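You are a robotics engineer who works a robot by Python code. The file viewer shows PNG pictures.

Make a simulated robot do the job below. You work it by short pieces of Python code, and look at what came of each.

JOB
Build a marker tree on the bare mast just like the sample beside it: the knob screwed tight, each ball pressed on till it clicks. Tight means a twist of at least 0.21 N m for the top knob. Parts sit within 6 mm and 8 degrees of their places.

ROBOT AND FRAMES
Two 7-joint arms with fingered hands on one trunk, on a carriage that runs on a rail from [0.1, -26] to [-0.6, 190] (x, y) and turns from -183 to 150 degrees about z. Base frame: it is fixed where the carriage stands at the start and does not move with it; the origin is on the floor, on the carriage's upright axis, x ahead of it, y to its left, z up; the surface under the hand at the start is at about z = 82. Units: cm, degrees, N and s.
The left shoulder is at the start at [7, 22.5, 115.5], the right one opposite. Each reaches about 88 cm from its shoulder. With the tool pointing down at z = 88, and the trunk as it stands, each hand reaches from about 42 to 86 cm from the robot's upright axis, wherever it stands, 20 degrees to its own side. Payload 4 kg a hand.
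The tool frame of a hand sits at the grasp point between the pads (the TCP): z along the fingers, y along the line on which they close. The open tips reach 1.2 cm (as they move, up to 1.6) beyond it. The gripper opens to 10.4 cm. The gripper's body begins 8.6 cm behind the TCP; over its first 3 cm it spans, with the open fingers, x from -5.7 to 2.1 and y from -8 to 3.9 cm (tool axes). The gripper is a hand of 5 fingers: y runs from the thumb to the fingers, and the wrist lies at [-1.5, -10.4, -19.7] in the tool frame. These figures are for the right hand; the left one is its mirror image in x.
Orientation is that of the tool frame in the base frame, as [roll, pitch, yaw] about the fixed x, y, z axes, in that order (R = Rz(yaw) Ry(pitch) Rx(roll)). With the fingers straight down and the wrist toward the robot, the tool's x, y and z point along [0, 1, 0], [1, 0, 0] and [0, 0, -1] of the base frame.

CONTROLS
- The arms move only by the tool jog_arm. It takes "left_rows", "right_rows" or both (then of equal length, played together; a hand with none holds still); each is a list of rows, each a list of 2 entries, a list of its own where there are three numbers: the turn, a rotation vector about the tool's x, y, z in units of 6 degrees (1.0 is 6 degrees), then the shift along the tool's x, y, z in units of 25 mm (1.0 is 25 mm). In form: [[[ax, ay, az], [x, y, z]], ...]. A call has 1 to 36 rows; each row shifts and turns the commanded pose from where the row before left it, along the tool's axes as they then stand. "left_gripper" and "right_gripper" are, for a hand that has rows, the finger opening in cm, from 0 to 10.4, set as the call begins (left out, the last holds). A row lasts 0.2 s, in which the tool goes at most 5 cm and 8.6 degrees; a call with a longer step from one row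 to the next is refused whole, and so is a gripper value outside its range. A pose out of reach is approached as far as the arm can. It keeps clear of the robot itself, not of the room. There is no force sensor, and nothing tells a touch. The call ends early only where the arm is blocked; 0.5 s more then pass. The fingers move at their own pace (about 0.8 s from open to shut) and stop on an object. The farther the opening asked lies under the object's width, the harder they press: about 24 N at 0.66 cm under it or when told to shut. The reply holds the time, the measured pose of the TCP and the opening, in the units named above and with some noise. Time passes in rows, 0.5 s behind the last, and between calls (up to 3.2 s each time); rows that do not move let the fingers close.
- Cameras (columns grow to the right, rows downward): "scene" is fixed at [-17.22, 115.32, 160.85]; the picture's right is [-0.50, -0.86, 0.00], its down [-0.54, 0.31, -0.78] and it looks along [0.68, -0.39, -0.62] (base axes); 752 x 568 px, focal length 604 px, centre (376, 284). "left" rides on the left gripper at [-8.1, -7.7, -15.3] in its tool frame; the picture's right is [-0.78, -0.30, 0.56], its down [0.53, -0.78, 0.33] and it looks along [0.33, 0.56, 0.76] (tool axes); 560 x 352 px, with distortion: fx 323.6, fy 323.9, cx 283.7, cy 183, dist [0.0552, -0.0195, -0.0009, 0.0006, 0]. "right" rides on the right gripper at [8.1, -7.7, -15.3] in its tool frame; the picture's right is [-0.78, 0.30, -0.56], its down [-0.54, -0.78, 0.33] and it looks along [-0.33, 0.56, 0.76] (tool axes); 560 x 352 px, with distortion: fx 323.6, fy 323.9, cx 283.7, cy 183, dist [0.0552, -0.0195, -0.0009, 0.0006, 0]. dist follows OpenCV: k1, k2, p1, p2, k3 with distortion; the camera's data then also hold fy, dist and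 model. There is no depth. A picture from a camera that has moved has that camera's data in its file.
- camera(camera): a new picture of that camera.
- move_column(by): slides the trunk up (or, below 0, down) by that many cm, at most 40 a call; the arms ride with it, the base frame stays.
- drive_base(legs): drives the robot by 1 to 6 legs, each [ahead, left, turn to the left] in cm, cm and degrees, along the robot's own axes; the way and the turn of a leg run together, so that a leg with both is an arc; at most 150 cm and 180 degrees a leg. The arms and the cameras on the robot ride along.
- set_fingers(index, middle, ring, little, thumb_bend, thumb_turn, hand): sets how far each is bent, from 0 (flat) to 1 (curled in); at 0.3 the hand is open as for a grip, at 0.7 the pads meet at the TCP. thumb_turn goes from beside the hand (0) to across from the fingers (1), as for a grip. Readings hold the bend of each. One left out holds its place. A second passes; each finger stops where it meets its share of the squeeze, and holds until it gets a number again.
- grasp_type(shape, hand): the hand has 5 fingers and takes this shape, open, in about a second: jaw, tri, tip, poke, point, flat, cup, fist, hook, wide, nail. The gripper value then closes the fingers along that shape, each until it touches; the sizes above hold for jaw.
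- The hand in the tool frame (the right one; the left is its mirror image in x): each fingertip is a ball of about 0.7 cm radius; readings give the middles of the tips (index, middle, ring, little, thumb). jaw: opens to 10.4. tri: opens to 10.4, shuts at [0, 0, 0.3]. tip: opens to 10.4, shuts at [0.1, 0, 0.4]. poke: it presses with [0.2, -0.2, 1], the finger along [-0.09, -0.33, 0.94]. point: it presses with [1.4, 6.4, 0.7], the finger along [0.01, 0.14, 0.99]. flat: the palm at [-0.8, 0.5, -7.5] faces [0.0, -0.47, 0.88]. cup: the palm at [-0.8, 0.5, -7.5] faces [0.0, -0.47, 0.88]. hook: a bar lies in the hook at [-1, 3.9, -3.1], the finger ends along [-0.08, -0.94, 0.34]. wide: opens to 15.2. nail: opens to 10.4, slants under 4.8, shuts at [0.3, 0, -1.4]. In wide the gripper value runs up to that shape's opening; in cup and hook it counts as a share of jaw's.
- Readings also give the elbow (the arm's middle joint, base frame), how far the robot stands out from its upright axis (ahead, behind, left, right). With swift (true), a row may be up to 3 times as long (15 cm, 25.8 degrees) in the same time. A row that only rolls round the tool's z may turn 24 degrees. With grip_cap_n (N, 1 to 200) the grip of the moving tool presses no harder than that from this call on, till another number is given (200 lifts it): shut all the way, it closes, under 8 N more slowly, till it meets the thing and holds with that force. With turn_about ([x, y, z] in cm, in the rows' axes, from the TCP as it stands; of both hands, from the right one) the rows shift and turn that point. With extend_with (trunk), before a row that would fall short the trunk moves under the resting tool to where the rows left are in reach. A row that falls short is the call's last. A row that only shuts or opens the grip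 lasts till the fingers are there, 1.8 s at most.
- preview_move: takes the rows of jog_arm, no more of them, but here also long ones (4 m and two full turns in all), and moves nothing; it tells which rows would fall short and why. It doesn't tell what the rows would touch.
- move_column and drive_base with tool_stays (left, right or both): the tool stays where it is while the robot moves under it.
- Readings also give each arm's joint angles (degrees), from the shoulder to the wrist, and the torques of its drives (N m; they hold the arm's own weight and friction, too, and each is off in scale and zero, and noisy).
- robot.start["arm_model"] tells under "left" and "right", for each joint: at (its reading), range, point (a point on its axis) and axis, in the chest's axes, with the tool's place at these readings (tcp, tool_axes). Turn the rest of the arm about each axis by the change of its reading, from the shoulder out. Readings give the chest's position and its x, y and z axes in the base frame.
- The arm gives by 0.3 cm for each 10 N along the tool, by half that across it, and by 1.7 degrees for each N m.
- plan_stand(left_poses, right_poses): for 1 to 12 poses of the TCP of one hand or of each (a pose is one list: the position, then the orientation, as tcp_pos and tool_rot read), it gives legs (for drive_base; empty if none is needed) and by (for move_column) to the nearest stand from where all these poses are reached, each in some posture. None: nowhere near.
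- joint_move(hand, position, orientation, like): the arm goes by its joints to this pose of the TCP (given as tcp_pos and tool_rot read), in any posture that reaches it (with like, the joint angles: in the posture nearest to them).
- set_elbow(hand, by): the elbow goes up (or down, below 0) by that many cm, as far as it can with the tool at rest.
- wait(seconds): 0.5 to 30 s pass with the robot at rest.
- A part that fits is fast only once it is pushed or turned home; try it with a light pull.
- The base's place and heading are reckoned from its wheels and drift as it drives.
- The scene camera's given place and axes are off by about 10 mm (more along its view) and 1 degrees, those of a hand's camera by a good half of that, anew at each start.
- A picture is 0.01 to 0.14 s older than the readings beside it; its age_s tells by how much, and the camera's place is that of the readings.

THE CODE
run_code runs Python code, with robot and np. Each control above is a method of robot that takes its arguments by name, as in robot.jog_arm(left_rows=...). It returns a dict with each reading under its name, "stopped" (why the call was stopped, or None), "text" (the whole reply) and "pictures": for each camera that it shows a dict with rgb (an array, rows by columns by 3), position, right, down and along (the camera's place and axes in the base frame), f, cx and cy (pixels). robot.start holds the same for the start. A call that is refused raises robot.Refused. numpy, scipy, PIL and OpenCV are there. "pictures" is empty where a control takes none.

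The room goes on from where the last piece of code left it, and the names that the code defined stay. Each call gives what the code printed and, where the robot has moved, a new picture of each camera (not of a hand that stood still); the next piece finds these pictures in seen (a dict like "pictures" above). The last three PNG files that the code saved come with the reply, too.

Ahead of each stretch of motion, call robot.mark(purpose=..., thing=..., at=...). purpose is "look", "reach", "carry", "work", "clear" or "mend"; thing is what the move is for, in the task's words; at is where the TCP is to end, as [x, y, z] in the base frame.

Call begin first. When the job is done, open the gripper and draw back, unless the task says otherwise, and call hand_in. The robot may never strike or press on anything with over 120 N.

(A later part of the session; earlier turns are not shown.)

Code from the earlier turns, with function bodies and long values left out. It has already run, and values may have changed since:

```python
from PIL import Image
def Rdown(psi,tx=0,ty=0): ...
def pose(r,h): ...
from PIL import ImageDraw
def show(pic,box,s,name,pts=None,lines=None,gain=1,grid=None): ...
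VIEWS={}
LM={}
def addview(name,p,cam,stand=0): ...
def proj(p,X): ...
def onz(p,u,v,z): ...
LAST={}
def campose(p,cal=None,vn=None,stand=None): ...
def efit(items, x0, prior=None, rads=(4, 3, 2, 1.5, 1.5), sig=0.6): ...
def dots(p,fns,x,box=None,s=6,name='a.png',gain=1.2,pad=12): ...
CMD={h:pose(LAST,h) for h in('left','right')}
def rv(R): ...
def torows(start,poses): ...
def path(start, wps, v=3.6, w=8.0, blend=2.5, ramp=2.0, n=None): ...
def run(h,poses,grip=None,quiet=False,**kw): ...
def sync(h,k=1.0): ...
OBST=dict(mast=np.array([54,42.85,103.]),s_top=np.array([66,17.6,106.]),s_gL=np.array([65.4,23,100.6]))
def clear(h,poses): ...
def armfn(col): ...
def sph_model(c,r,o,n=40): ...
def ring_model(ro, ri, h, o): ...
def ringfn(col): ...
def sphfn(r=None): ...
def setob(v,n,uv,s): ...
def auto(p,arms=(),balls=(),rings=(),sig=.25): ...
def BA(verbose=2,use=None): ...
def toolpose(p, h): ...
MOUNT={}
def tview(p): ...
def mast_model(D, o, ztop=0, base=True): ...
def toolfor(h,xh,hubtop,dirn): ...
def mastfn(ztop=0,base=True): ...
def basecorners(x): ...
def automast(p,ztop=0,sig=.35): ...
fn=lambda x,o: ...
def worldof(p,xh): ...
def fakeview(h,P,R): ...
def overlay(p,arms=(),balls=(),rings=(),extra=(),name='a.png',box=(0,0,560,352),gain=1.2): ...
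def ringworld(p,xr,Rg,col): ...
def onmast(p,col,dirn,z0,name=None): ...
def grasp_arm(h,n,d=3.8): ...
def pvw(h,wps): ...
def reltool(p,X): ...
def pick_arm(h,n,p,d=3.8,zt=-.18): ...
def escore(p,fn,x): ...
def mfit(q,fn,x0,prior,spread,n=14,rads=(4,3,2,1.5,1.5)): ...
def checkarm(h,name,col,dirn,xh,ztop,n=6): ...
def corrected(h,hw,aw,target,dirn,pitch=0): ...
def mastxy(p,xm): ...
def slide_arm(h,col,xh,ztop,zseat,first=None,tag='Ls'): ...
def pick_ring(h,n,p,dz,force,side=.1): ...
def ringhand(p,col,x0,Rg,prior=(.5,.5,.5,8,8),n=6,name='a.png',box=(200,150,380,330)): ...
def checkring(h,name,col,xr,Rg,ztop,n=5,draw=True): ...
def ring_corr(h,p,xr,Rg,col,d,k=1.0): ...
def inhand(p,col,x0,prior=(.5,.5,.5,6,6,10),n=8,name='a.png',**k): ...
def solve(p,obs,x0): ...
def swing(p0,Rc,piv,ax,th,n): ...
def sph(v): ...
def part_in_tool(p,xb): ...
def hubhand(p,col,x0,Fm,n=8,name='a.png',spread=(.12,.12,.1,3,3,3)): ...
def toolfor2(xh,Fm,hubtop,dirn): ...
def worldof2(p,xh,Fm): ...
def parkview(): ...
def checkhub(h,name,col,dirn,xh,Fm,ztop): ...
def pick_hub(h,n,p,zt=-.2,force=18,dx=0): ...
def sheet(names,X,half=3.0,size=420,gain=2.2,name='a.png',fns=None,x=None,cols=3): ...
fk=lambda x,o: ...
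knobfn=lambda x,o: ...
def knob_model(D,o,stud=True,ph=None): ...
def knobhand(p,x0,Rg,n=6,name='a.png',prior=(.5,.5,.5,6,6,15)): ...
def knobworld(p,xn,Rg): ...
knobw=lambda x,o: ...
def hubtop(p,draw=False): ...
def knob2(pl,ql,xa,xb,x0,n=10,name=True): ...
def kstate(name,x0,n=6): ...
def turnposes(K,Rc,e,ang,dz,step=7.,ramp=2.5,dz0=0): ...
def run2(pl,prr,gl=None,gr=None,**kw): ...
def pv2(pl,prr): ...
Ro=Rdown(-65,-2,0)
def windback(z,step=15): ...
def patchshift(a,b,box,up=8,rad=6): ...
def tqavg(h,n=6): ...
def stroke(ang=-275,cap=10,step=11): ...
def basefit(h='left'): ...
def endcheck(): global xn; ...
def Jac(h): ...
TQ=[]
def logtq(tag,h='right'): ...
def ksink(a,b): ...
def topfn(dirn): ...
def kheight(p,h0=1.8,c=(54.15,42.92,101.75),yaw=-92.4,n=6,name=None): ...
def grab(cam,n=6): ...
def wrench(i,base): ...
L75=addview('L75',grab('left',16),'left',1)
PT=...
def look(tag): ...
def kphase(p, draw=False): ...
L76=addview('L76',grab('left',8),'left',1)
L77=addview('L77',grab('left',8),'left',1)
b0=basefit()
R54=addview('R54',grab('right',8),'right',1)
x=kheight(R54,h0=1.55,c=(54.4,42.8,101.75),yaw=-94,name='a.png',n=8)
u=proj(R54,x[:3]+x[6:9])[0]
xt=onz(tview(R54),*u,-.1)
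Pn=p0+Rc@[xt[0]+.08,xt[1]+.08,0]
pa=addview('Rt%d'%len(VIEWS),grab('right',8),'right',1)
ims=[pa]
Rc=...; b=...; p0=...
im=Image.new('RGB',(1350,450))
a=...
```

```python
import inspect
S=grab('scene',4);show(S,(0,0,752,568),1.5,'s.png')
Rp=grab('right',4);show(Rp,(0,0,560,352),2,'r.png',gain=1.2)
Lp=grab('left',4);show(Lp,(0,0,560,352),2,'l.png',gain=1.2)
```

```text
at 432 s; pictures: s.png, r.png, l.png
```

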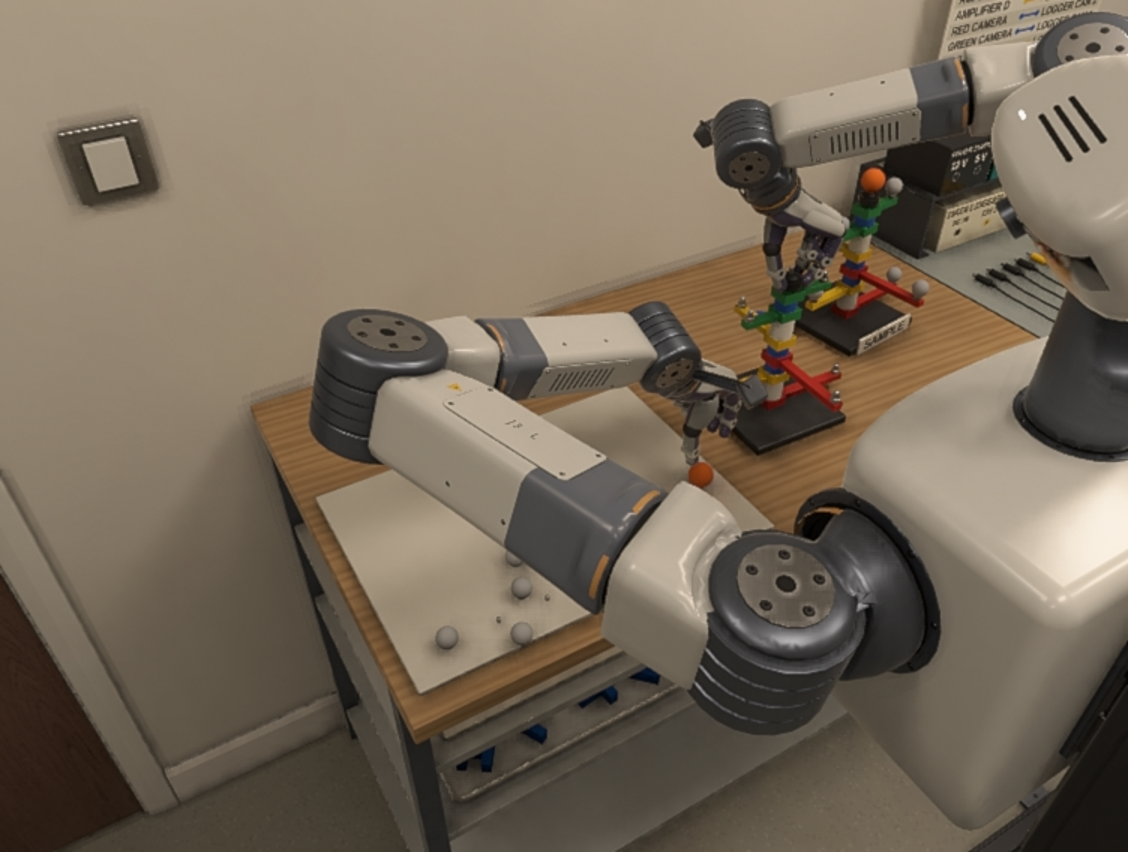

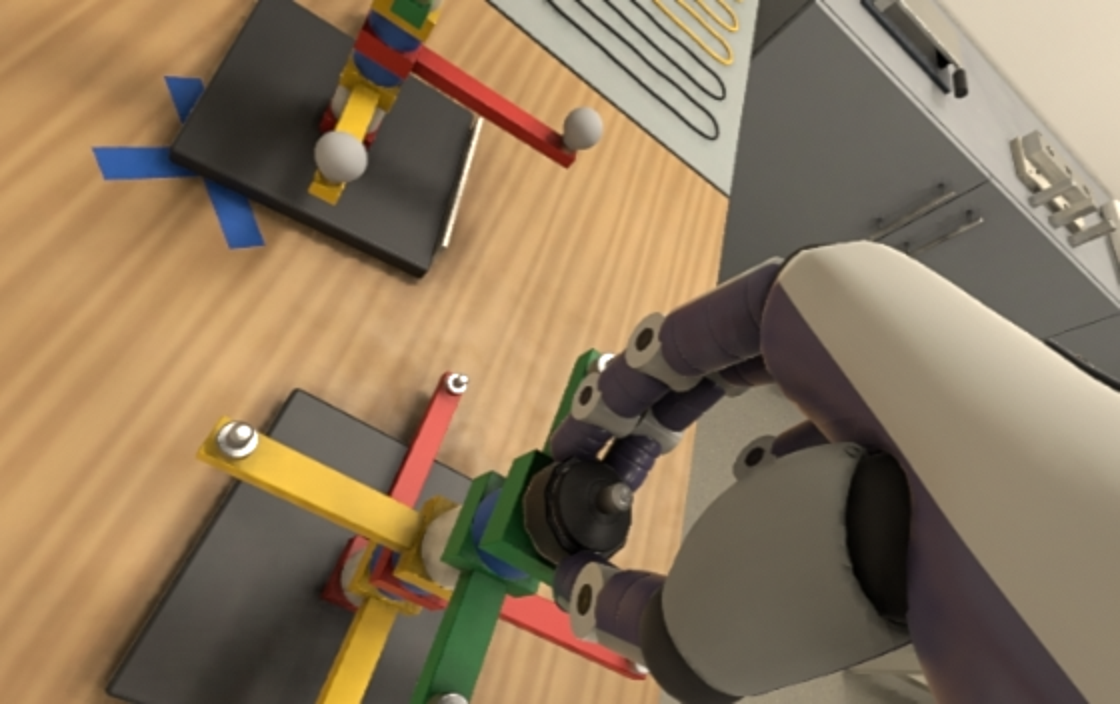

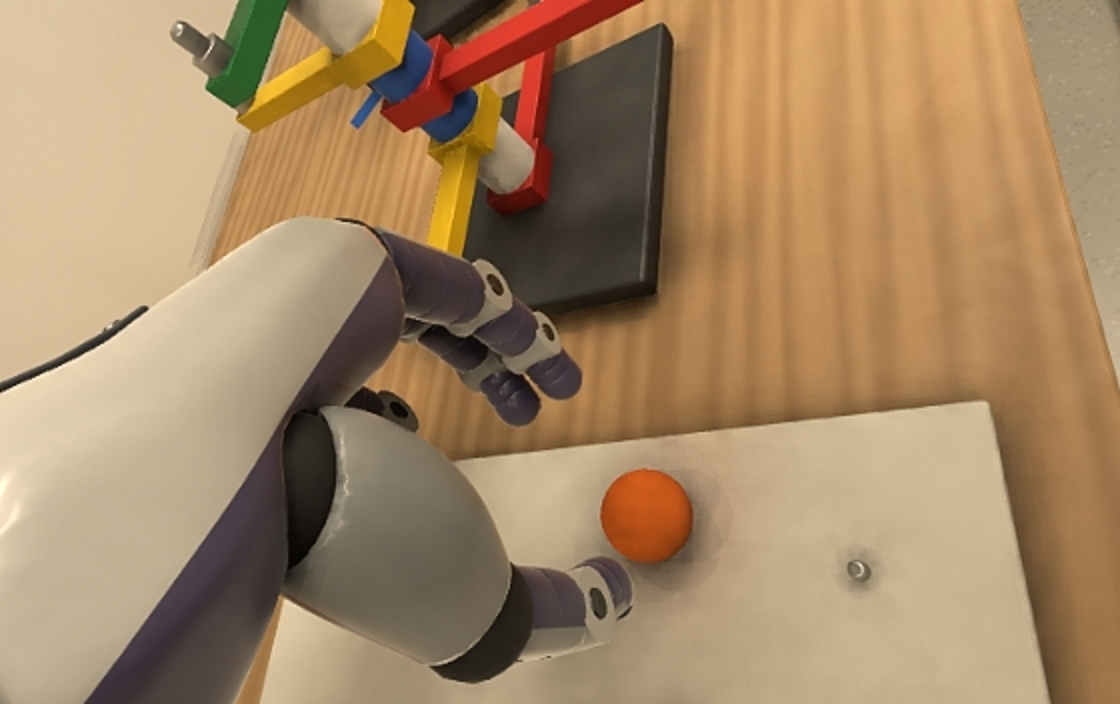

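```python
def bestviews(X,k=6,cams=('left','right')):
    out=[]
    for n,p in VIEWS.items():
        if p['cam'] not in cams: continue
        o,R=campose(p);c=R@(X-o)
        if c[2]<3: continue
        u=proj(p,X)[0];H,W=p['rgb'].shape[:2]
        if 15<u[0]<W-15 and 15<u[1]<H-15 and np.hypot(c[0],c[1])/c[2]<1.1:
            d=X-o;out.append((np.linalg.norm(d),n,round(np.degrees(np.arcsin(-d[2]/np.linalg.norm(d)))),round(np.degrees(np.arctan2(d[1],d[0])))))
    out.sort();return out
for n in ['orange','ball1','ball2','ball3','ball4','ball5','ball6']:
    b=bestviews(LM[n]);print(n,LM[n],len(b),[(round(a[0]),)+a[1:] for a in b[:14]]);print('   low',[(round(a[0]),)+a[1:] for a in sorted(b,key=lambda a:a[2])[:8]])
print([k for k in LM])
```

```text
orange [46.39 60.46 84.47] 62 [(23, 'L73', 60, -21), (23, 'L75', 60, -21), (23, 'L77', 60, -20), (23, 'L74', 60, -21), (24, 'L76', 60, -20), (27, 'L62', 32, -125), (28, 'L15', 44, 28), (28, 'L14', 45, 28), (30, 'L61', 40, -125), (39, 'Re188', 59, 81), (41, 'Re168', 55, 86), (41, 'Re187', 54, 87), (43, 'Re186', 50, 95), (43, 'R52', 50, 95)]
   low [(54, 'L41', 16, -99), (51, 'L47', 18, -68), (55, 'L40', 20, -99), (52, 'L46', 23, -68), (27, 'L62', 32, -125), (30, 'L61', 40, -125), (53, 'RPn118', 42, 70), (53, 'RPn132', 42, 70)]
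ball1 [48.87 78.41 84.03] 33 [(17, 'R4', 58, 90), (18, 'R3', 59, 90), (21, 'R5', 64, 90), (22, 'L36', 47, -40), (25, 'L52', 37, -80), (25, 'R2', 69, 88), (25, 'L35', 54, -39), (26, 'L18', 55, -39), (26, 'L24', 55, -39), (28, 'L51', 44, -80), (32, 'L11', 37, -173), (32, 'L10', 38, -173), (37, 'L41', 24, -100), (37, 'L4', 37, -50)]
   low [(37, 'L41', 24, -100), (37, 'L47', 25, -52), (39, 'L40', 30, -100), (39, 'L46', 31, -52), (57, 'Re186', 36, 90), (57, 'R52', 36, 90), (58, 'Re167', 36, 100), (58, 'Rs165', 36, 100)]
ball2 [46.34 86.54 84.04] 32 [(18, 'L36', 61, -9), (19, 'L52', 52, -85), (22, 'L35', 66, -7), (23, 'R4', 40, 98), (23, 'L51', 59, -85), (23, 'L18', 67, -8), (23, 'R3', 41, 98), (23, 'L24', 67, -7), (26, 'R5', 47, 98), (28, 'L3', 38, -41), (29, 'R2', 53, 97), (31, 'L41', 30, -109), (31, 'L47', 31, -46), (31, 'L4', 45, -41)]
   low [(31, 'L41', 30, -109), (31, 'L47', 31, -46), (65, 'Re167', 31, 101), (65, 'Rs165', 31, 101), (63, 'Re186', 32, 93), (64, 'R52', 32, 93), (65, 'Re160', 32, 101), (65, 'R42', 32, 101)]
ball3 [41.86 88.11 84.02] 28 [(17, 'L36', 75, 2), (19, 'L52', 54, -109), (21, 'L35', 78, 5), (22, 'L18', 78, 5), (22, 'L24', 78, 5), (22, 'L51', 61, -109), (25, 'L3', 44, -47), (27, 'L47', 36, -51), (29, 'L4', 51, -47), (30, 'L2', 53, -46), (30, 'L46', 43, -51), (31, 'L41', 29, -119), (31, 'R2', 50, 110), (33, 'L40', 36, -119)]
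   low [(31, 'L41', 29, -119), (38, 'L11', 30, 168), (67, 'Re167', 30, 105), (67, 'Rs165', 30, 105), (67, 'Re160', 30, 105), (67, 'R41', 30, 105), (38, 'L10', 31, 168), (65, 'Re186', 31, 97)]
ball4 [36.37 90.95 84.02] 19 [(21, 'L3', 54, -56), (23, 'L47', 44, -60), (25, 'L4', 61, -57), (26, 'L46', 52, -59), (27, 'L2', 62, -56), (43, 'L11', 26, 166), (43, 'L10', 27, 166), (44, 'L1', 72, -41), (68, 'Re186', 30, 102), (68, 'R52', 30, 102), (71, 'Re167', 28, 109), (71, 'Rs165', 28, 109), (71, 'Re160', 29, 109), (71, 'R41', 29, 109)]
   low [(43, 'L11', 26, 166), (43, 'L10', 27, 166), (71, 'Re167', 28, 109), (71, 'Rs165', 28, 109), (71, 'Re160', 29, 109), (71, 'R41', 29, 109), (71, 'R42', 29, 109), (71, 'R44', 29, 109)]
ball5 [39.8  97.98 84.04] 20 [(20, 'L3', 58, -17), (21, 'L47', 49, -31), (25, 'L46', 56, -31), (25, 'L4', 64, -17), (26, 'L2', 65, -17), (28, 'L40', 44, -138), (43, 'L11', 27, 154), (43, 'L10', 28, 154), (44, 'L1', 71, -8), (74, 'Re186', 27, 98), (74, 'R52', 27, 98), (76, 'Re167', 26, 105), (76, 'Rs165', 26, 105), (76, 'Re160', 27, 105)]
   low [(76, 'Re167', 26, 105), (76, 'Rs165', 26, 105), (43, 'L11', 27, 154), (74, 'Re186', 27, 98), (74, 'R52', 27, 98), (76, 'Re160', 27, 105), (76, 'R42', 27, 104), (76, 'R41', 27, 104)]
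ball6 [39.99 67.93 83.93] 19 [(29, 'L15', 45, 56), (29, 'L14', 45, 56), (42, 'L47', 22, -72), (44, 'L46', 28, -72), (46, 'Re168', 47, 99), (46, 'Re187', 47, 99), (50, 'Re186', 43, 104), (50, 'R52', 43, 104), (50, 'L40', 23, -109), (52, 'Re167', 41, 115), (52, 'Rs165', 41, 115), (52, 'Re160', 41, 115), (52, 'R41', 41, 115), (52, 'R42', 41, 115)]
   low [(42, 'L47', 22, -72), (50, 'L40', 23, -109), (44, 'L46', 28, -72), (52, 'Re167', 41, 115), (52, 'Rs165', 41, 115), (52, 'Re160', 41, 115), (52, 'R41', 41, 115), (52, 'R42', 41, 115)]
['b1', 'bc0', 'bc1', 'bc2', 'g1hub', 'mtop', 'orange', 's_c1', 's_gL', 's_gR', 's_orange', 's_rF', 's_yL', 'b2', 'ball1', 'ball2', 'ball3', 'ball4', 'ball5', 'g1st', 'g2hub', 'g2st', 'knobst', 'm1', 'm2', 'm4', 'p5', 'red1hub', 'red1st', 'red2hub', 'red2st', 'w1', 'w2', 'y1hub', 'y1st', 'y2hub', 'y2st', 'bc3', 'ball6', 'b3', 'knob']
at 432 s; pictures: none, as the robot has not moved
```

```python
def multi(items,name,half=2.2,size=260,cols=6,gain=1.3):
    ims=[]
    for lab,n,X in items:
        p=VIEWS[n] if isinstance(n,str) else n;u=proj(p,X)[0];o,R=campose(p);r=half*p['f']/(R@(X-o))[2]*1.1
        im=show(p,(u[0]-r,u[1]-r,u[0]+r,u[1]+r),size/(2*r),None,gain=gain).resize((size,size))
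        dz=proj(p,X+[0,0,1.])[0]-u;ang=np.degrees(np.arctan2(dz[0],-dz[1]));im=im.rotate(ang,Image.BICUBIC)
        ImageDraw.Draw(im).text((5,5),lab+' '+p.get('name',''),fill=(255,0,255));ims.append(im)
    im=Image.new('RGB',(size*cols,size*((len(ims)+cols-1)//cols)))
    for i,a in enumerate(ims):im.paste(a,(size*(i%cols),size*(i//cols)))
    im.save(name)
sel={'orange':['L73','L62','L15','L61','L41','L47'],'ball1':['R4','L36','L52','L11','L41','L47'],'ball2':['L36','L52','R4','L3','L41','L47'],'ball3':['L36','L52','L3','L47','L41','L11'],'ball4':['L3','L47','L4','L46','L11','L10'],'ball5':['L3','L47','L46','L40','L11','L10'],'ball6':['L15','L14','L47','L46','L40','R52']}
multi([(b,v,LM[b]) for b in ['orange','ball1','ball2','ball3'] for v in sel[b]],'a.png')
multi([(b,v,LM[b]) for b in ['ball4','ball5','ball6'] for v in sel[b]],'b.png')
```

```text
at 432 s; pictures: a.png, b.png
```

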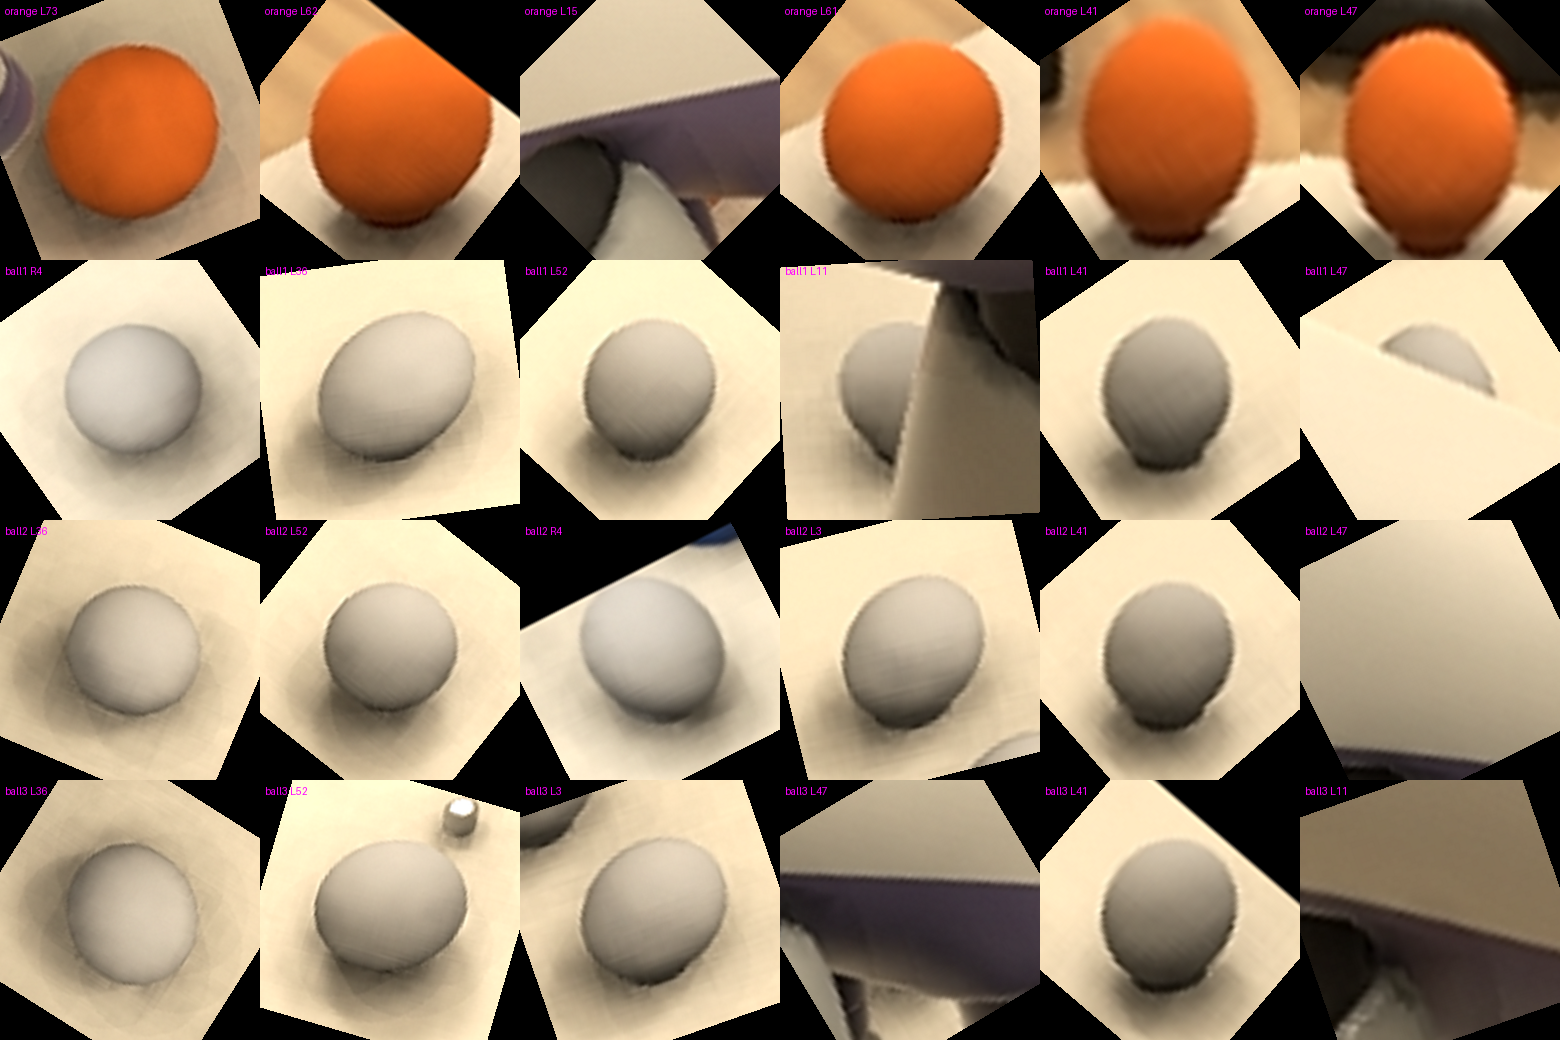

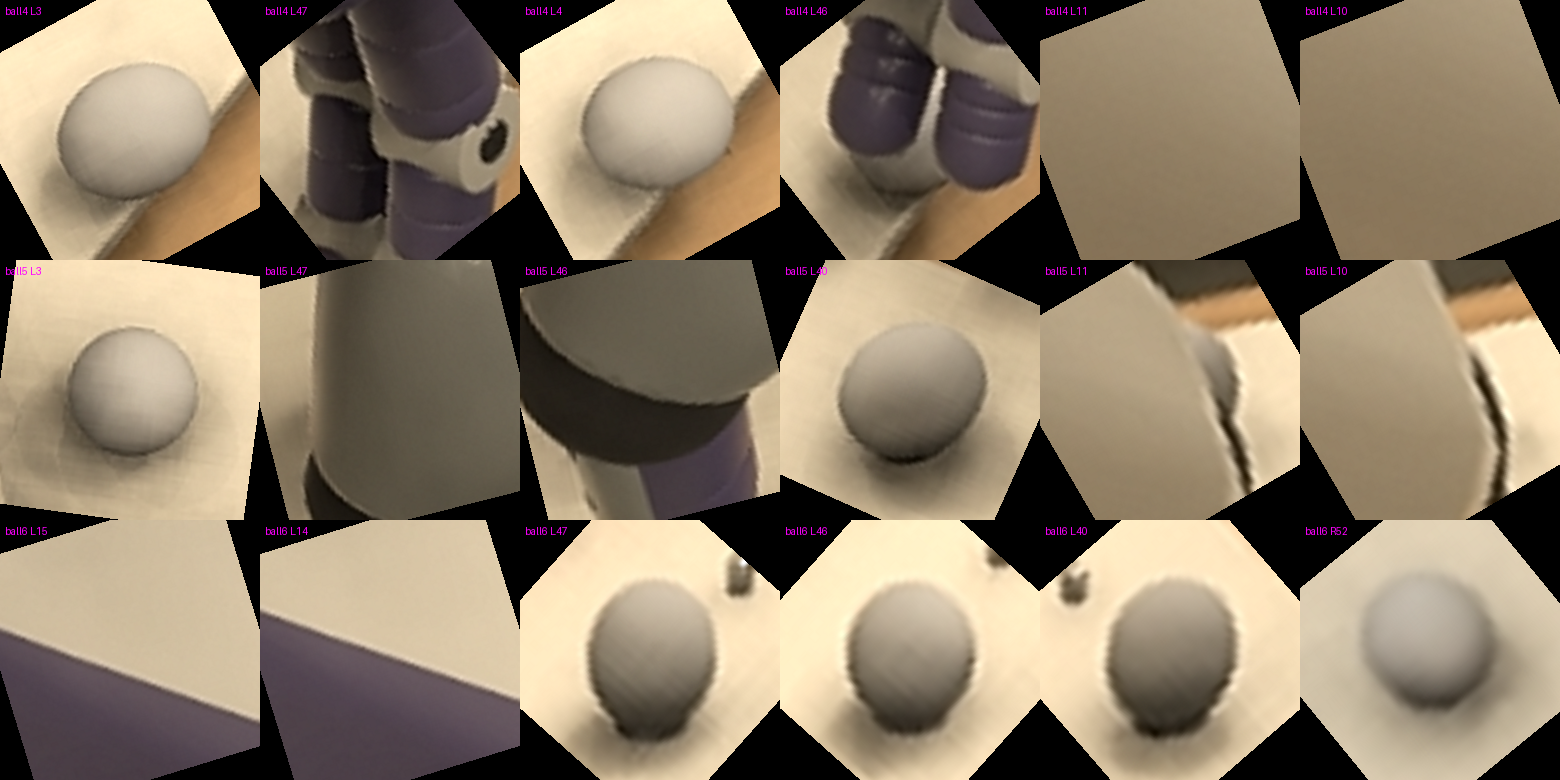

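```python
def vinfo(h,P,R,Xs):
    q=fakeview(h,np.array(P,float),R);o,Rc=campose(q);out=[]
    for X in Xs:
        X=np.array(X,float);d=X-o;u=proj(q,X)[0];out.append((np.round(u).tolist(),round(np.linalg.norm(d)),round(np.degrees(np.arcsin(-d[2]/np.linalg.norm(d)))),round(np.degrees(np.arctan2(d[1],d[0])))))
    print(np.round(o,1),out)
top=[(54.35,42.7,104.8),(54.35,42.7,108.5)]
for P,a in [((46,24,107),(42,-10,0)),((48,28,103),(42,-20,0)),((48,28,103),(55,-25,0)),((49,30,104),(55,-25,0)),((47,29,102),(50,-25,0)),((46,30,104),(40,-25,0))]:
    print(P,a,end=' ');vinfo('right',P,Rdown(*a),top)
vinfo('left',(54.35,42.7,108.5),Ro,top)
print(OBST)
```

```text
(46, 24, 107) (42, -10, 0) [ 33.   23.7 120.1] [([245.0, 43.0], 32, 28, 42), ([268.0, 9.0], 31, 22, 42)]
(48, 28, 103) (42, -20, 0) [ 33.4  26.2 114.2] [([257.0, 64.0], 28, 19, 38), ([286.0, 25.0], 27, 12, 38)]
(48, 28, 103) (55, -25, 0) [ 33.7  22.2 113.1] [([281.0, 97.0], 30, 16, 45), ([308.0, 64.0], 29, 9, 45)]
(49, 30, 104) (55, -25, 0) [ 34.7  24.2 114.1] [([276.0, 117.0], 29, 19, 43), ([304.0, 83.0], 28, 12, 43)]
(47, 29, 102) (50, -25, 0) [ 32.2  24.5 112.1] [([288.0, 91.0], 30, 14, 39), ([317.0, 56.0], 29, 7, 39)]
(46, 30, 104) (40, -25, 0) [ 30.7  28.1 114.1] [([263.0, 102.0], 29, 18, 32), ([290.0, 68.0], 28, 11, 32)]
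[ 43.5  46.8 123.2] [([311.0, 251.0], 22, 58, -21), ([279.0, 238.0], 19, 52, -21)]
{'mast': array([ 54.  ,  42.85, 103.  ]), 's_top': array([ 66. ,  17.6, 106. ]), 's_gL': array([ 65.4,  23. , 100.6])}
at 432 s; pictures: none, as the robot has not moved
```

```python
WAITR=(np.array([46.,29,104.5]),Rdown(48,-22,0))
P0,R0=CMD['right']
ps=path(CMD['right'],[(P0+[0,0,5.5],Rdown(-93),.55),((50.5,36,109.5),Rdown(-25,-8,0)),WAITR])
clear('right',ps);print(len(ps))
print(robot.preview_move(right_rows=torows(CMD['right'],ps))['text'])
```

```text
arm axis clearance {'mast': np.float64(22.9), 's_top': np.float64(33.0), 's_gL': np.float64(35.7)} allok True q end [ 143.  100. -130.  112.  122.  -56.  -40.] elbow [  5.12   9.59 110.97]
23
every row is in reach
right fingertips at the last pose, as now bent (base frame): [[46.4, 30.7, 104.6], [47.7, 29.6, 104.6], [46.0, 25.1, 110.4], [46.6, 24.1, 110.7], [45.3, 27.4, 103.5]]
at 432 s; pictures: scene
```

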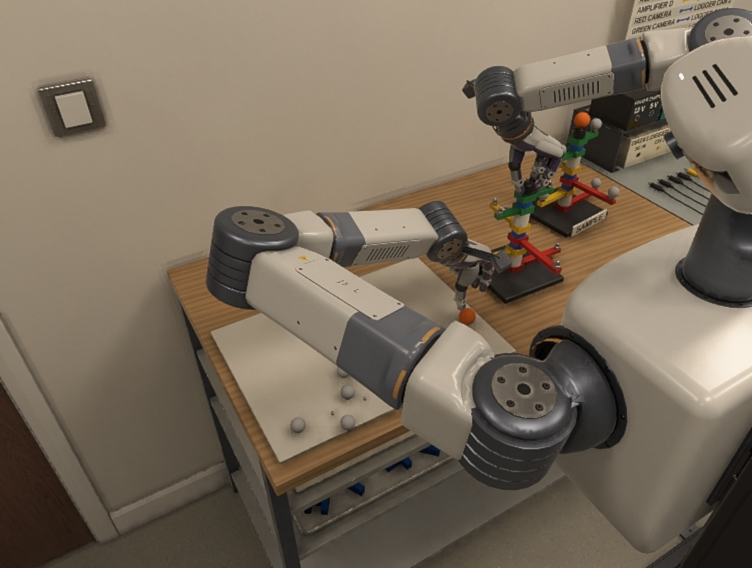

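```python
robot.mark(purpose='clear',thing='knob',at=[46,29,104.5])
r=run('right',[CMD['right']],grip=4.2)
p,Rr=pose(LAST,'right')
if np.linalg.norm(p-CMD['right'][0])>.3 or np.linalg.norm(rv(Rr@CMD['right'][1].T))>1: sync('right');print('synced')
P0,R0=CMD['right']
ps=path(CMD['right'],[(P0+[0,0,5.5],Rdown(-93),.55),((50.5,36,109.5),Rdown(-25,-8,0)),WAITR])
r=run('right',ps)
R60=addview('R260',grab('right',8),'right',1);show(R60,(0,0,560,352),2,'r.png',gain=1.2)
```

```text
right t 434.0 stopped None pos [ 54.45  42.82 103.17] err [ 0.02 -0.03 -0.13] roterr [-0.3   0.03 -0.1 ] open 4.3
  tips [[0.87, 2.8, 0.42], [-0.86, 2.79, 0.33], [-2.43, -0.62, -5.66], [-3.67, -0.79, -6.19], [-0.05, -2.93, 0.31]] bend [0.54, 0.54, 0.96, 0.96, 0.53, 1.0]
  q [121.5, 26.7, -122.4, 92.1, 99.2, -105.9, 148.4] tq [16.0, -1.51, 6.22, -2.78, -0.46, -0.6, -0.07] elbow [33.49, 29.55, 131.15] chest [-0.19, 65.84, 115.4]
right t 439.0 stopped None pos [ 46.14  28.82 104.45] err [ 0.14 -0.18 -0.05] roterr [ 0.01 -0.28 -0.1 ] open 4.3
  tips [[0.87, 2.8, 0.42], [-0.86, 2.79, 0.33], [-2.47, -0.82, -5.6], [-3.67, -0.79, -6.19], [-0.05, -2.93, 0.31]] bend [0.54, 0.54, 0.95, 0.96, 0.53, 1.0]
  q [133.6, 99.3, -122.3, 111.7, 124.1, -54.0, -42.2] tq [5.22, -9.76, 7.85, 0.57, 0.43, 0.93, -0.06] elbow [5.06, 9.83, 111.65] chest [-0.23, 65.79, 115.35]
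at 439 s; pictures: scene, right, r.png
```

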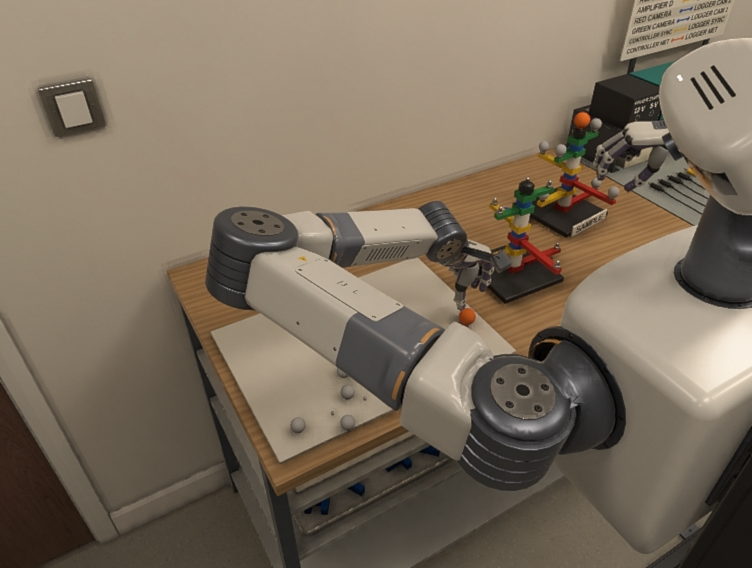

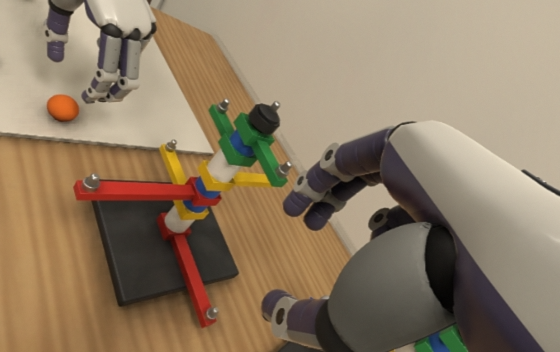

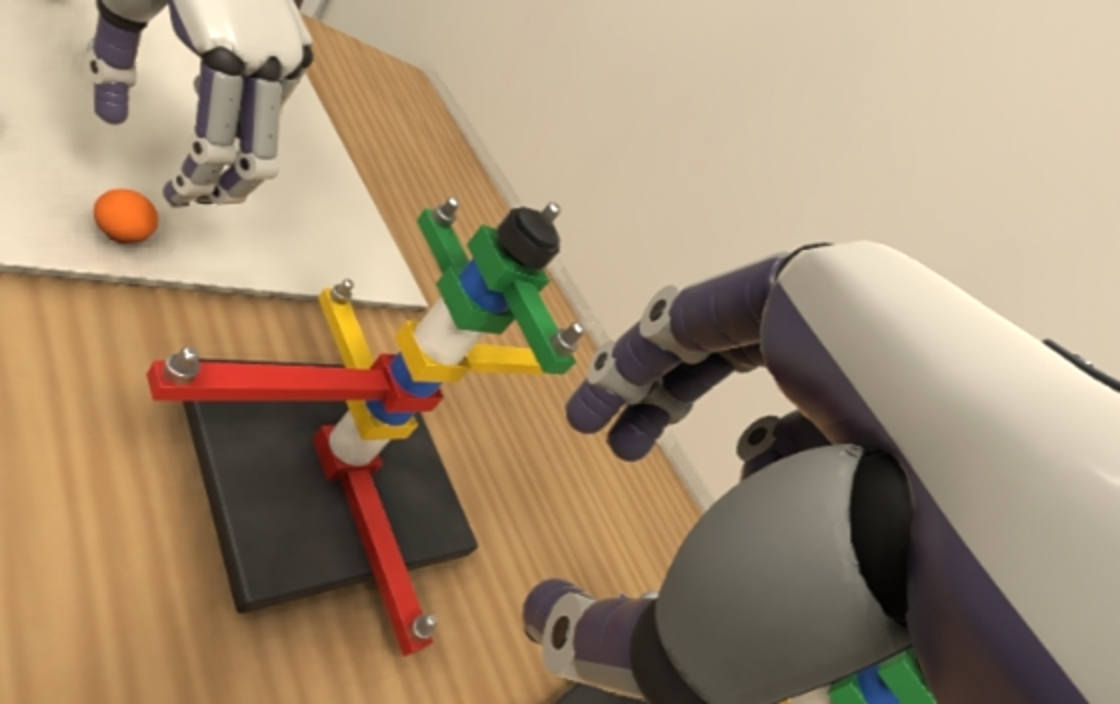

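```python
ST={'red1':np.array([53.9,31.2,86.0]),'yellow1':np.array([54.7,51.2,90.2]),'red2':np.array([42.9,43.2,93.0]),'yellow2':np.array([62.8,42.4,95.8]),'green1':np.array([54.6,48.2,100.0]),'green2':np.array([53.9,37.2,102.8]),'top':np.array([54.35,42.7,104.85])}
multi([(k,'R260',ST[k]-[0,0,.6]) for k in ['top','green1','green2','red2','yellow1','red1']],'a.png',half=2.2,size=440,cols=3)
```

```text
at 439 s; pictures: a.png
```

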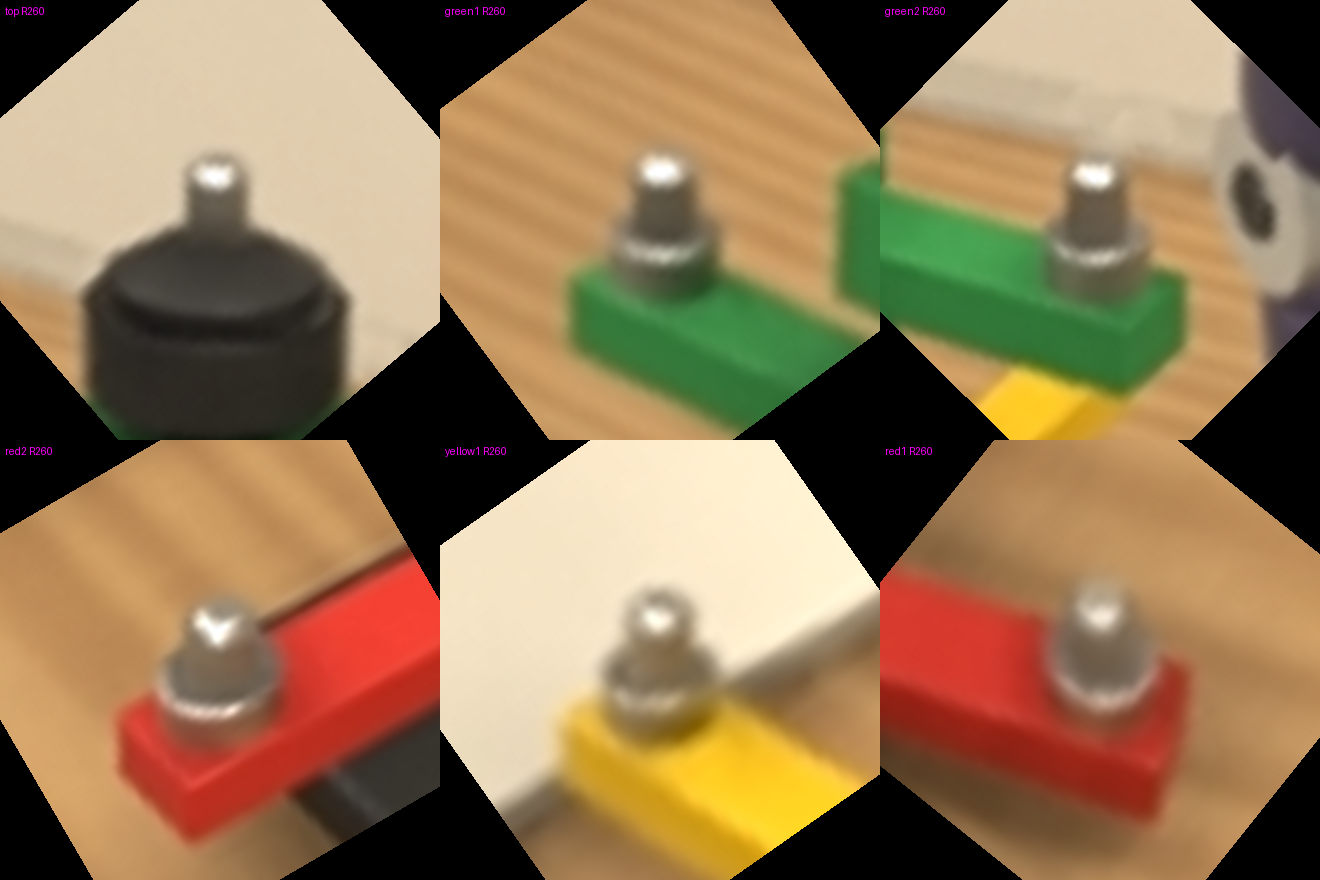

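```python
L80=addview('L80',grab('left',8),'left',1)
SD=dict(rs=.56,zs=.2,rp=.31,zt=1.05,ch=.13,zb=-.43)
def cylsil(c,r,z0,z1,o,n=6):
    d=(o-c)[:2];D=np.linalg.norm(d);d=d/D;t=np.array([-d[1],d[0]]);P=[]
    for s in(1,-1):
        q=c[:2]+d*r*r/D+s*t*r*np.sqrt(max(1e-6,1-r*r/D/D))
        for z in np.linspace(z0,z1,n):P.append([q[0],q[1],c[2]+z])
    return np.array(P),np.tile([0,0,1.],(2*n,1))
def stud_model(c,o,D=None,shoulder=True):
    D=D or SD;c=np.array(c[:3],float);d=(o-c);dh=d[:2]/np.linalg.norm(d[:2]);el=np.arctan2(d[2],np.linalg.norm(d[:2]))
    P,T=cylsil(c,D['rp'],D['zs']+.05,D['zt']-D['ch']-.03,o);Ps=[P];Ts=[T];V=[np.ones(len(P),bool)]
    a=np.radians(np.linspace(-75,75,9));t=np.array([-dh[1],dh[0]])
    def arc(r,z,s):
        N=s*(np.cos(a)[:,None]*dh+np.sin(a)[:,None]*t);return np.c_[c[:2]+r*N,np.full(len(a),c[2]+z)],np.c_[-N[:,1],N[:,0],0*a]
    # rounded top: silhouette of a torus-like edge
    ch=D['ch'];N=-(np.cos(a)[:,None]*dh+np.sin(a)[:,None]*t);v=d/np.linalg.norm(d);k=N@v[:2];ph=np.arctan2(-k,v[2])
    P=np.c_[c[:2]+N*(D['rp']-ch+ch*np.cos(ph))[:,None],c[2]+D['zt']-ch+ch*np.sin(ph)];Ps.append(P);Ts.append(np.c_[-N[:,1],N[:,0],0*a]);V.append(np.ones(9,bool))
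    if shoulder:
        P,T=cylsil(c,D['rs'],D['zb']+.05,D['zs']-.08,o,5);Ps.append(P);Ts.append(T);V.append(np.ones(len(P),bool))
        P,T=arc(D['rs'],D['zb'],1);Ps.append(P);Ts.append(T);V.append(np.ones(9,bool))
    return np.concatenate(Ps),np.concatenate(Ts),np.concatenate(V)
ARM={'red1':('red',-90,84.96,11.5),'yellow1':('yellow',90,89.16,8.5),'red2':('red',180,91.96,11.5),'yellow2':('yellow',0,94.76,8.5),'green1':('green',90,98.96,5.5),'green2':('green',-90,101.76,5.5)}
def treefn(names):
    def fn(x,o):
        out=[armfn(ARM[n][0])(np.r_[x[0],x[1],x[2]+ARM[n][2],ARM[n][1]+x[3+i]],o) for i,n in enumerate(names)]
        return tuple(np.concatenate([a[k] for a in out]) for k in range(3))
    return fn
nm=['red1','yellow1','red2','yellow2','green1','green2']
x=efit([(R60,treefn(nm))],np.r_[54.35,42.7,0,[-2.5]*6],prior=[.5,.5,.3]+[3]*6);print(x,efit.sd,efit.rms);xR=x
for i,n in enumerate(nm):
    a=np.radians(ARM[n][1]+x[3+i]);ST[n]=np.array([x[0]+ARM[n][3]*np.cos(a),x[1]+ARM[n][3]*np.sin(a),ARM[n][2]+x[2]]);print(n,ST[n])
ST['top']=np.r_[x[:2],103.9]
dots(R60,[treefn(nm)]+[(lambda x,o,n=n:stud_model(ST[n],o,shoulder=n!='top')) for n in ST],x,name='a.png')
nm2=['red1','yellow1','red2','yellow2','green1']
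x=efit([(L80,treefn(nm2))],np.r_[54.35,42.7,0,[-2.5]*5],prior=[.5,.5,.3]+[3]*5);print(x,efit.sd,efit.rms)
dots(L80,[treefn(nm2)]+[(lambda x,o,n=n:stud_model(ST[n],o,shoulder=n!='top')) for n in ['green1']],x,box=(60,0,340,140),name='b.png')
```

```text
[54.41 42.85  0.01 -1.52 -1.87 -1.92 -2.29 -2.79 -4.64] [0.03 0.03 0.03 0.16 0.24 0.12 0.27 0.48 0.49] 0.18660227124531056
red1 [54.11 31.35 84.97]
yellow1 [54.69 51.34 89.17]
red2 [42.92 43.23 91.97]
yellow2 [62.9  42.51 94.77]
green1 [54.68 48.34 98.97]
green2 [ 53.97  37.36 101.77]
[54.34 42.4   0.02 -1.5  -2.44 -2.1  -3.01 -2.05] [0.05 0.05 0.03 0.25 0.27 0.22 0.33 0.81] 0.23821213952188852
at 439 s; pictures: a.png, b.png
```

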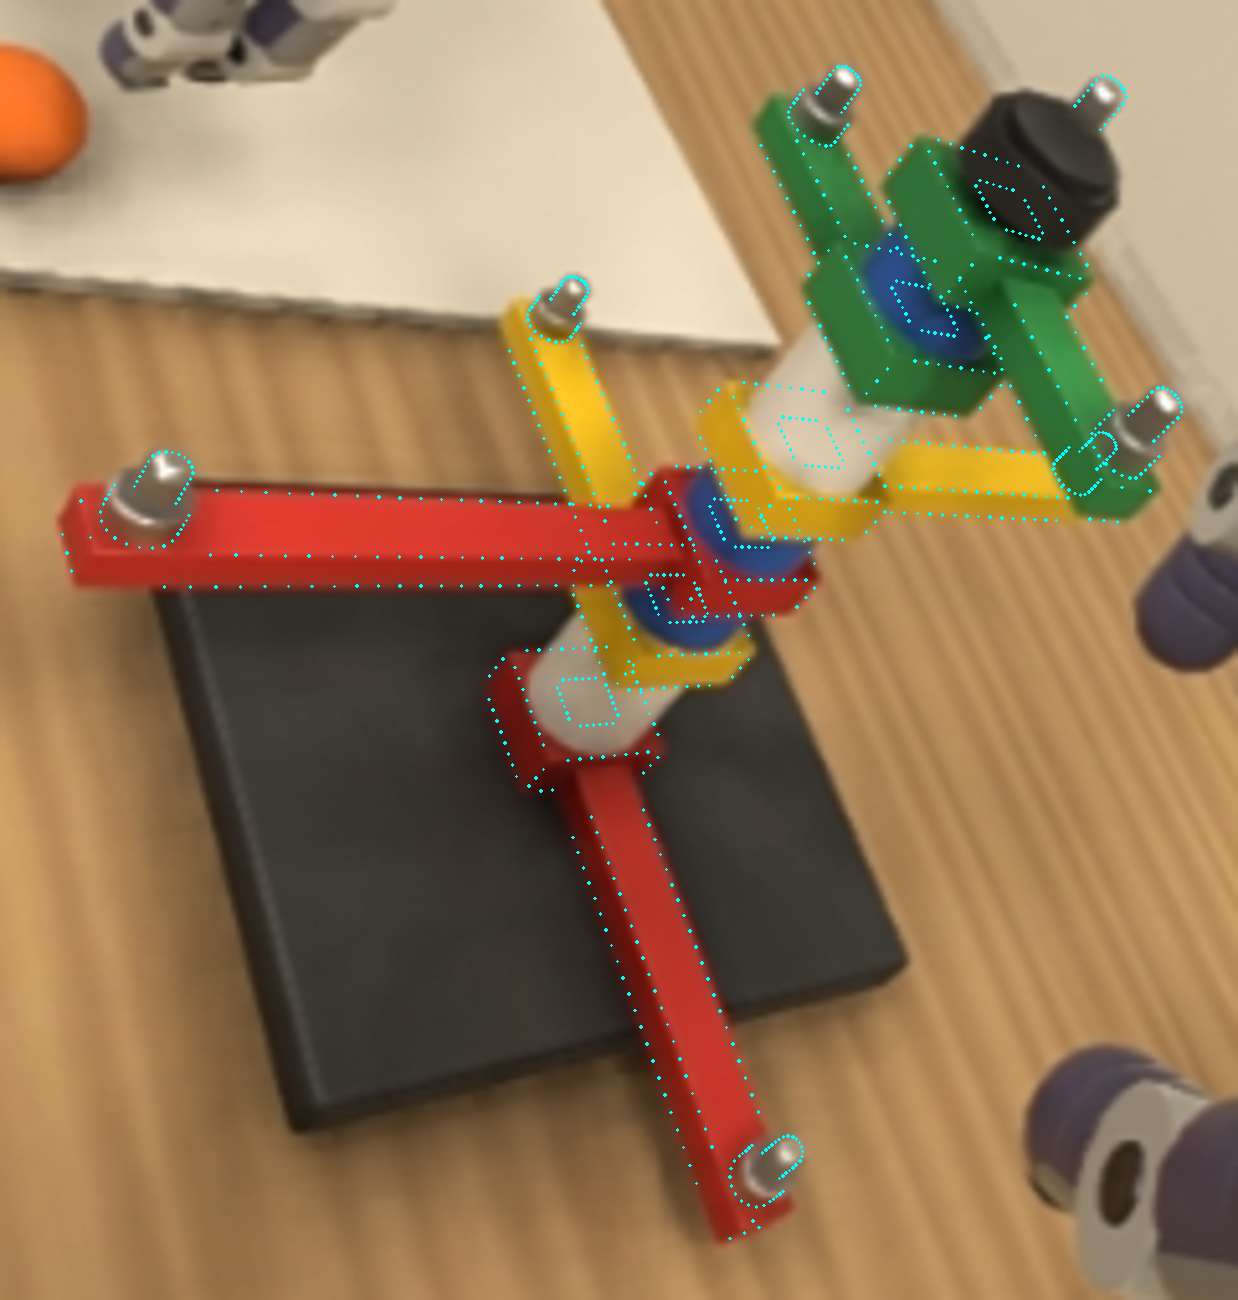

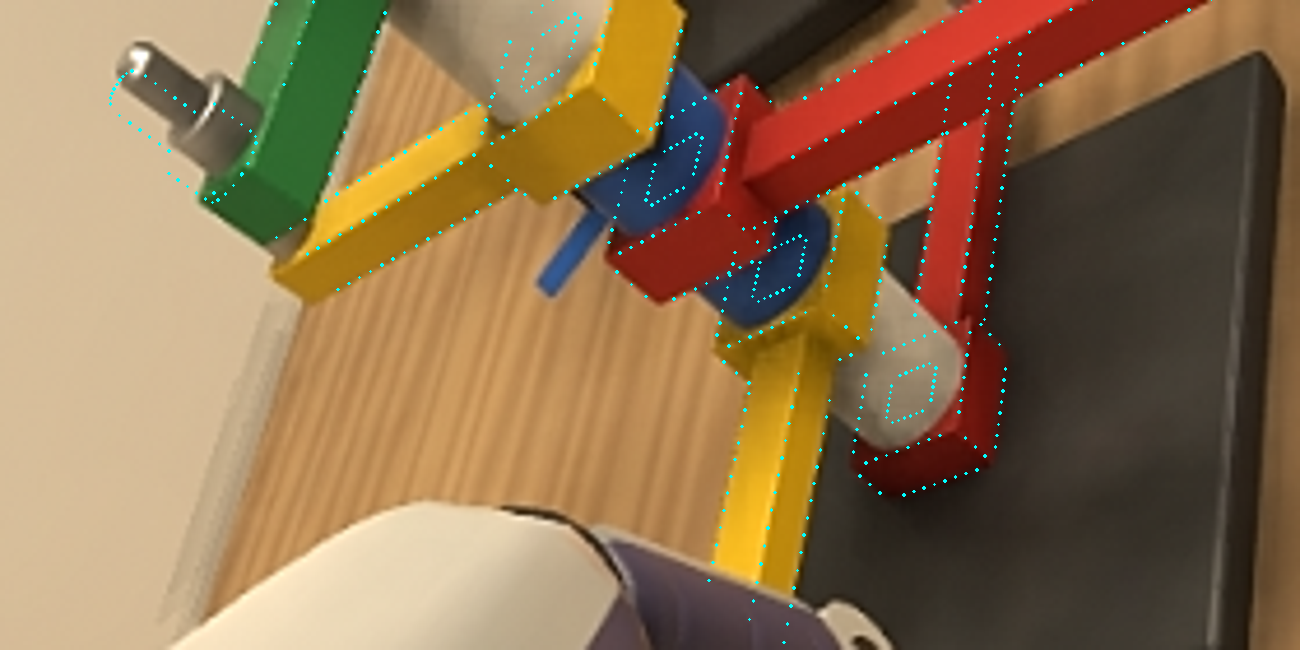

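```python
c0=np.array([54.34+5.5*np.sin(np.radians(2.3)),42.4+5.5,98.98])
fn=lambda x,o:stud_model([c0[0],x[0],c0[2]+x[1]],o,dict(rs=x[2],zs=.2,rp=x[3],zt=x[4],ch=.13,zb=-.43))
x=efit([(L80,fn)],[c0[1],0,.56,.31,1.05],prior=[.3,.3,.1,.1,.2]);print(x,efit.sd,efit.rms)
dots(L80,[fn],x,name='a.png',s=16)
for p in [VIEWS['L73'],VIEWS['L75'],VIEWS['L77'],L80,R60]:
    x=efit([(p,lambda x,o:sph_model(np.r_[x[:2],84.48],x[2],o))],[46.39,60.46,1.6]);print(p['name'],x,efit.rms,p['r']['left_tcp_pos'])
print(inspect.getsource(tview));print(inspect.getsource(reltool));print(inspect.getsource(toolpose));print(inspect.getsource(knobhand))
```

```text
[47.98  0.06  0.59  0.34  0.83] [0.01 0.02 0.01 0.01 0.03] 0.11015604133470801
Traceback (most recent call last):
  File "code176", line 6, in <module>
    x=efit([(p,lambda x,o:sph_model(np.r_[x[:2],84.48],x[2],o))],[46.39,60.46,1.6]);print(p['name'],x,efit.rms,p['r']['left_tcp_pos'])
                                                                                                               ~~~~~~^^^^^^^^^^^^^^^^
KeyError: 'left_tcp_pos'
at 439 s; pictures: a.png
```

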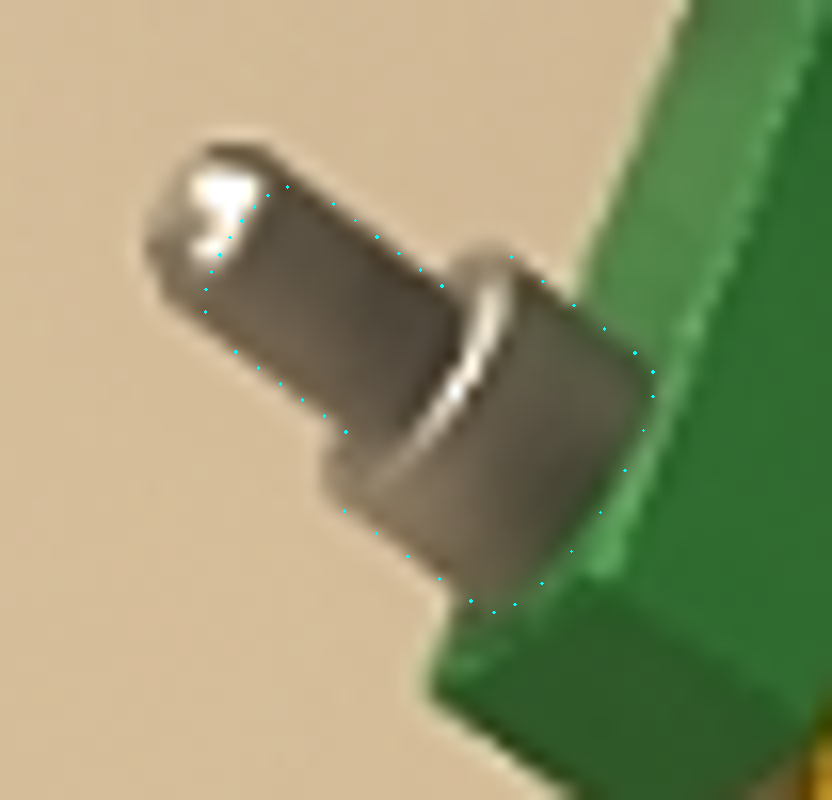

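```python
SD=dict(rs=.585,zs=.2,rp=.335,zt=1.12,ch=.18,zb=-.42)
for p in [VIEWS['L73'],VIEWS['L75'],VIEWS['L77'],L80,R60]:
    x=efit([(p,lambda x,o:sph_model(np.r_[x[:2],84.48],x[2],o))],[46.39,60.46,1.6]);print(p['name'],x,efit.rms,list(p['r'].keys())[:6])
print(MOUNT)
```

```text
L73 [46.38 60.37  1.59] 0.15263692030684367 ['stopped', 'taken']
L75 [46.33 60.41  1.59] 0.13713635356872386 ['stopped', 'taken']
L77 [46.27 60.2   1.59] 0.13257224763799486 ['stopped', 'taken']
L80 [46.27 60.2   1.59] 0.13090308865685943 ['stopped', 'taken']
R260 [46.27 60.44  1.59] 0.1952018986799388 ['stopped', 'taken']
{'left': (array([ -8.13,  -7.68, -15.28]), array([[-0.78, -0.3 ,  0.56],
       [ 0.53, -0.78,  0.33],
       [ 0.34,  0.55,  0.76]])), 'right': (array([  8.13,  -7.66, -15.27]), array([[-0.77,  0.3 , -0.56],
       [-0.54, -0.78,  0.33],
       [-0.33,  0.56,  0.76]]))}
at 439 s; pictures: none, as the robot has not moved
```

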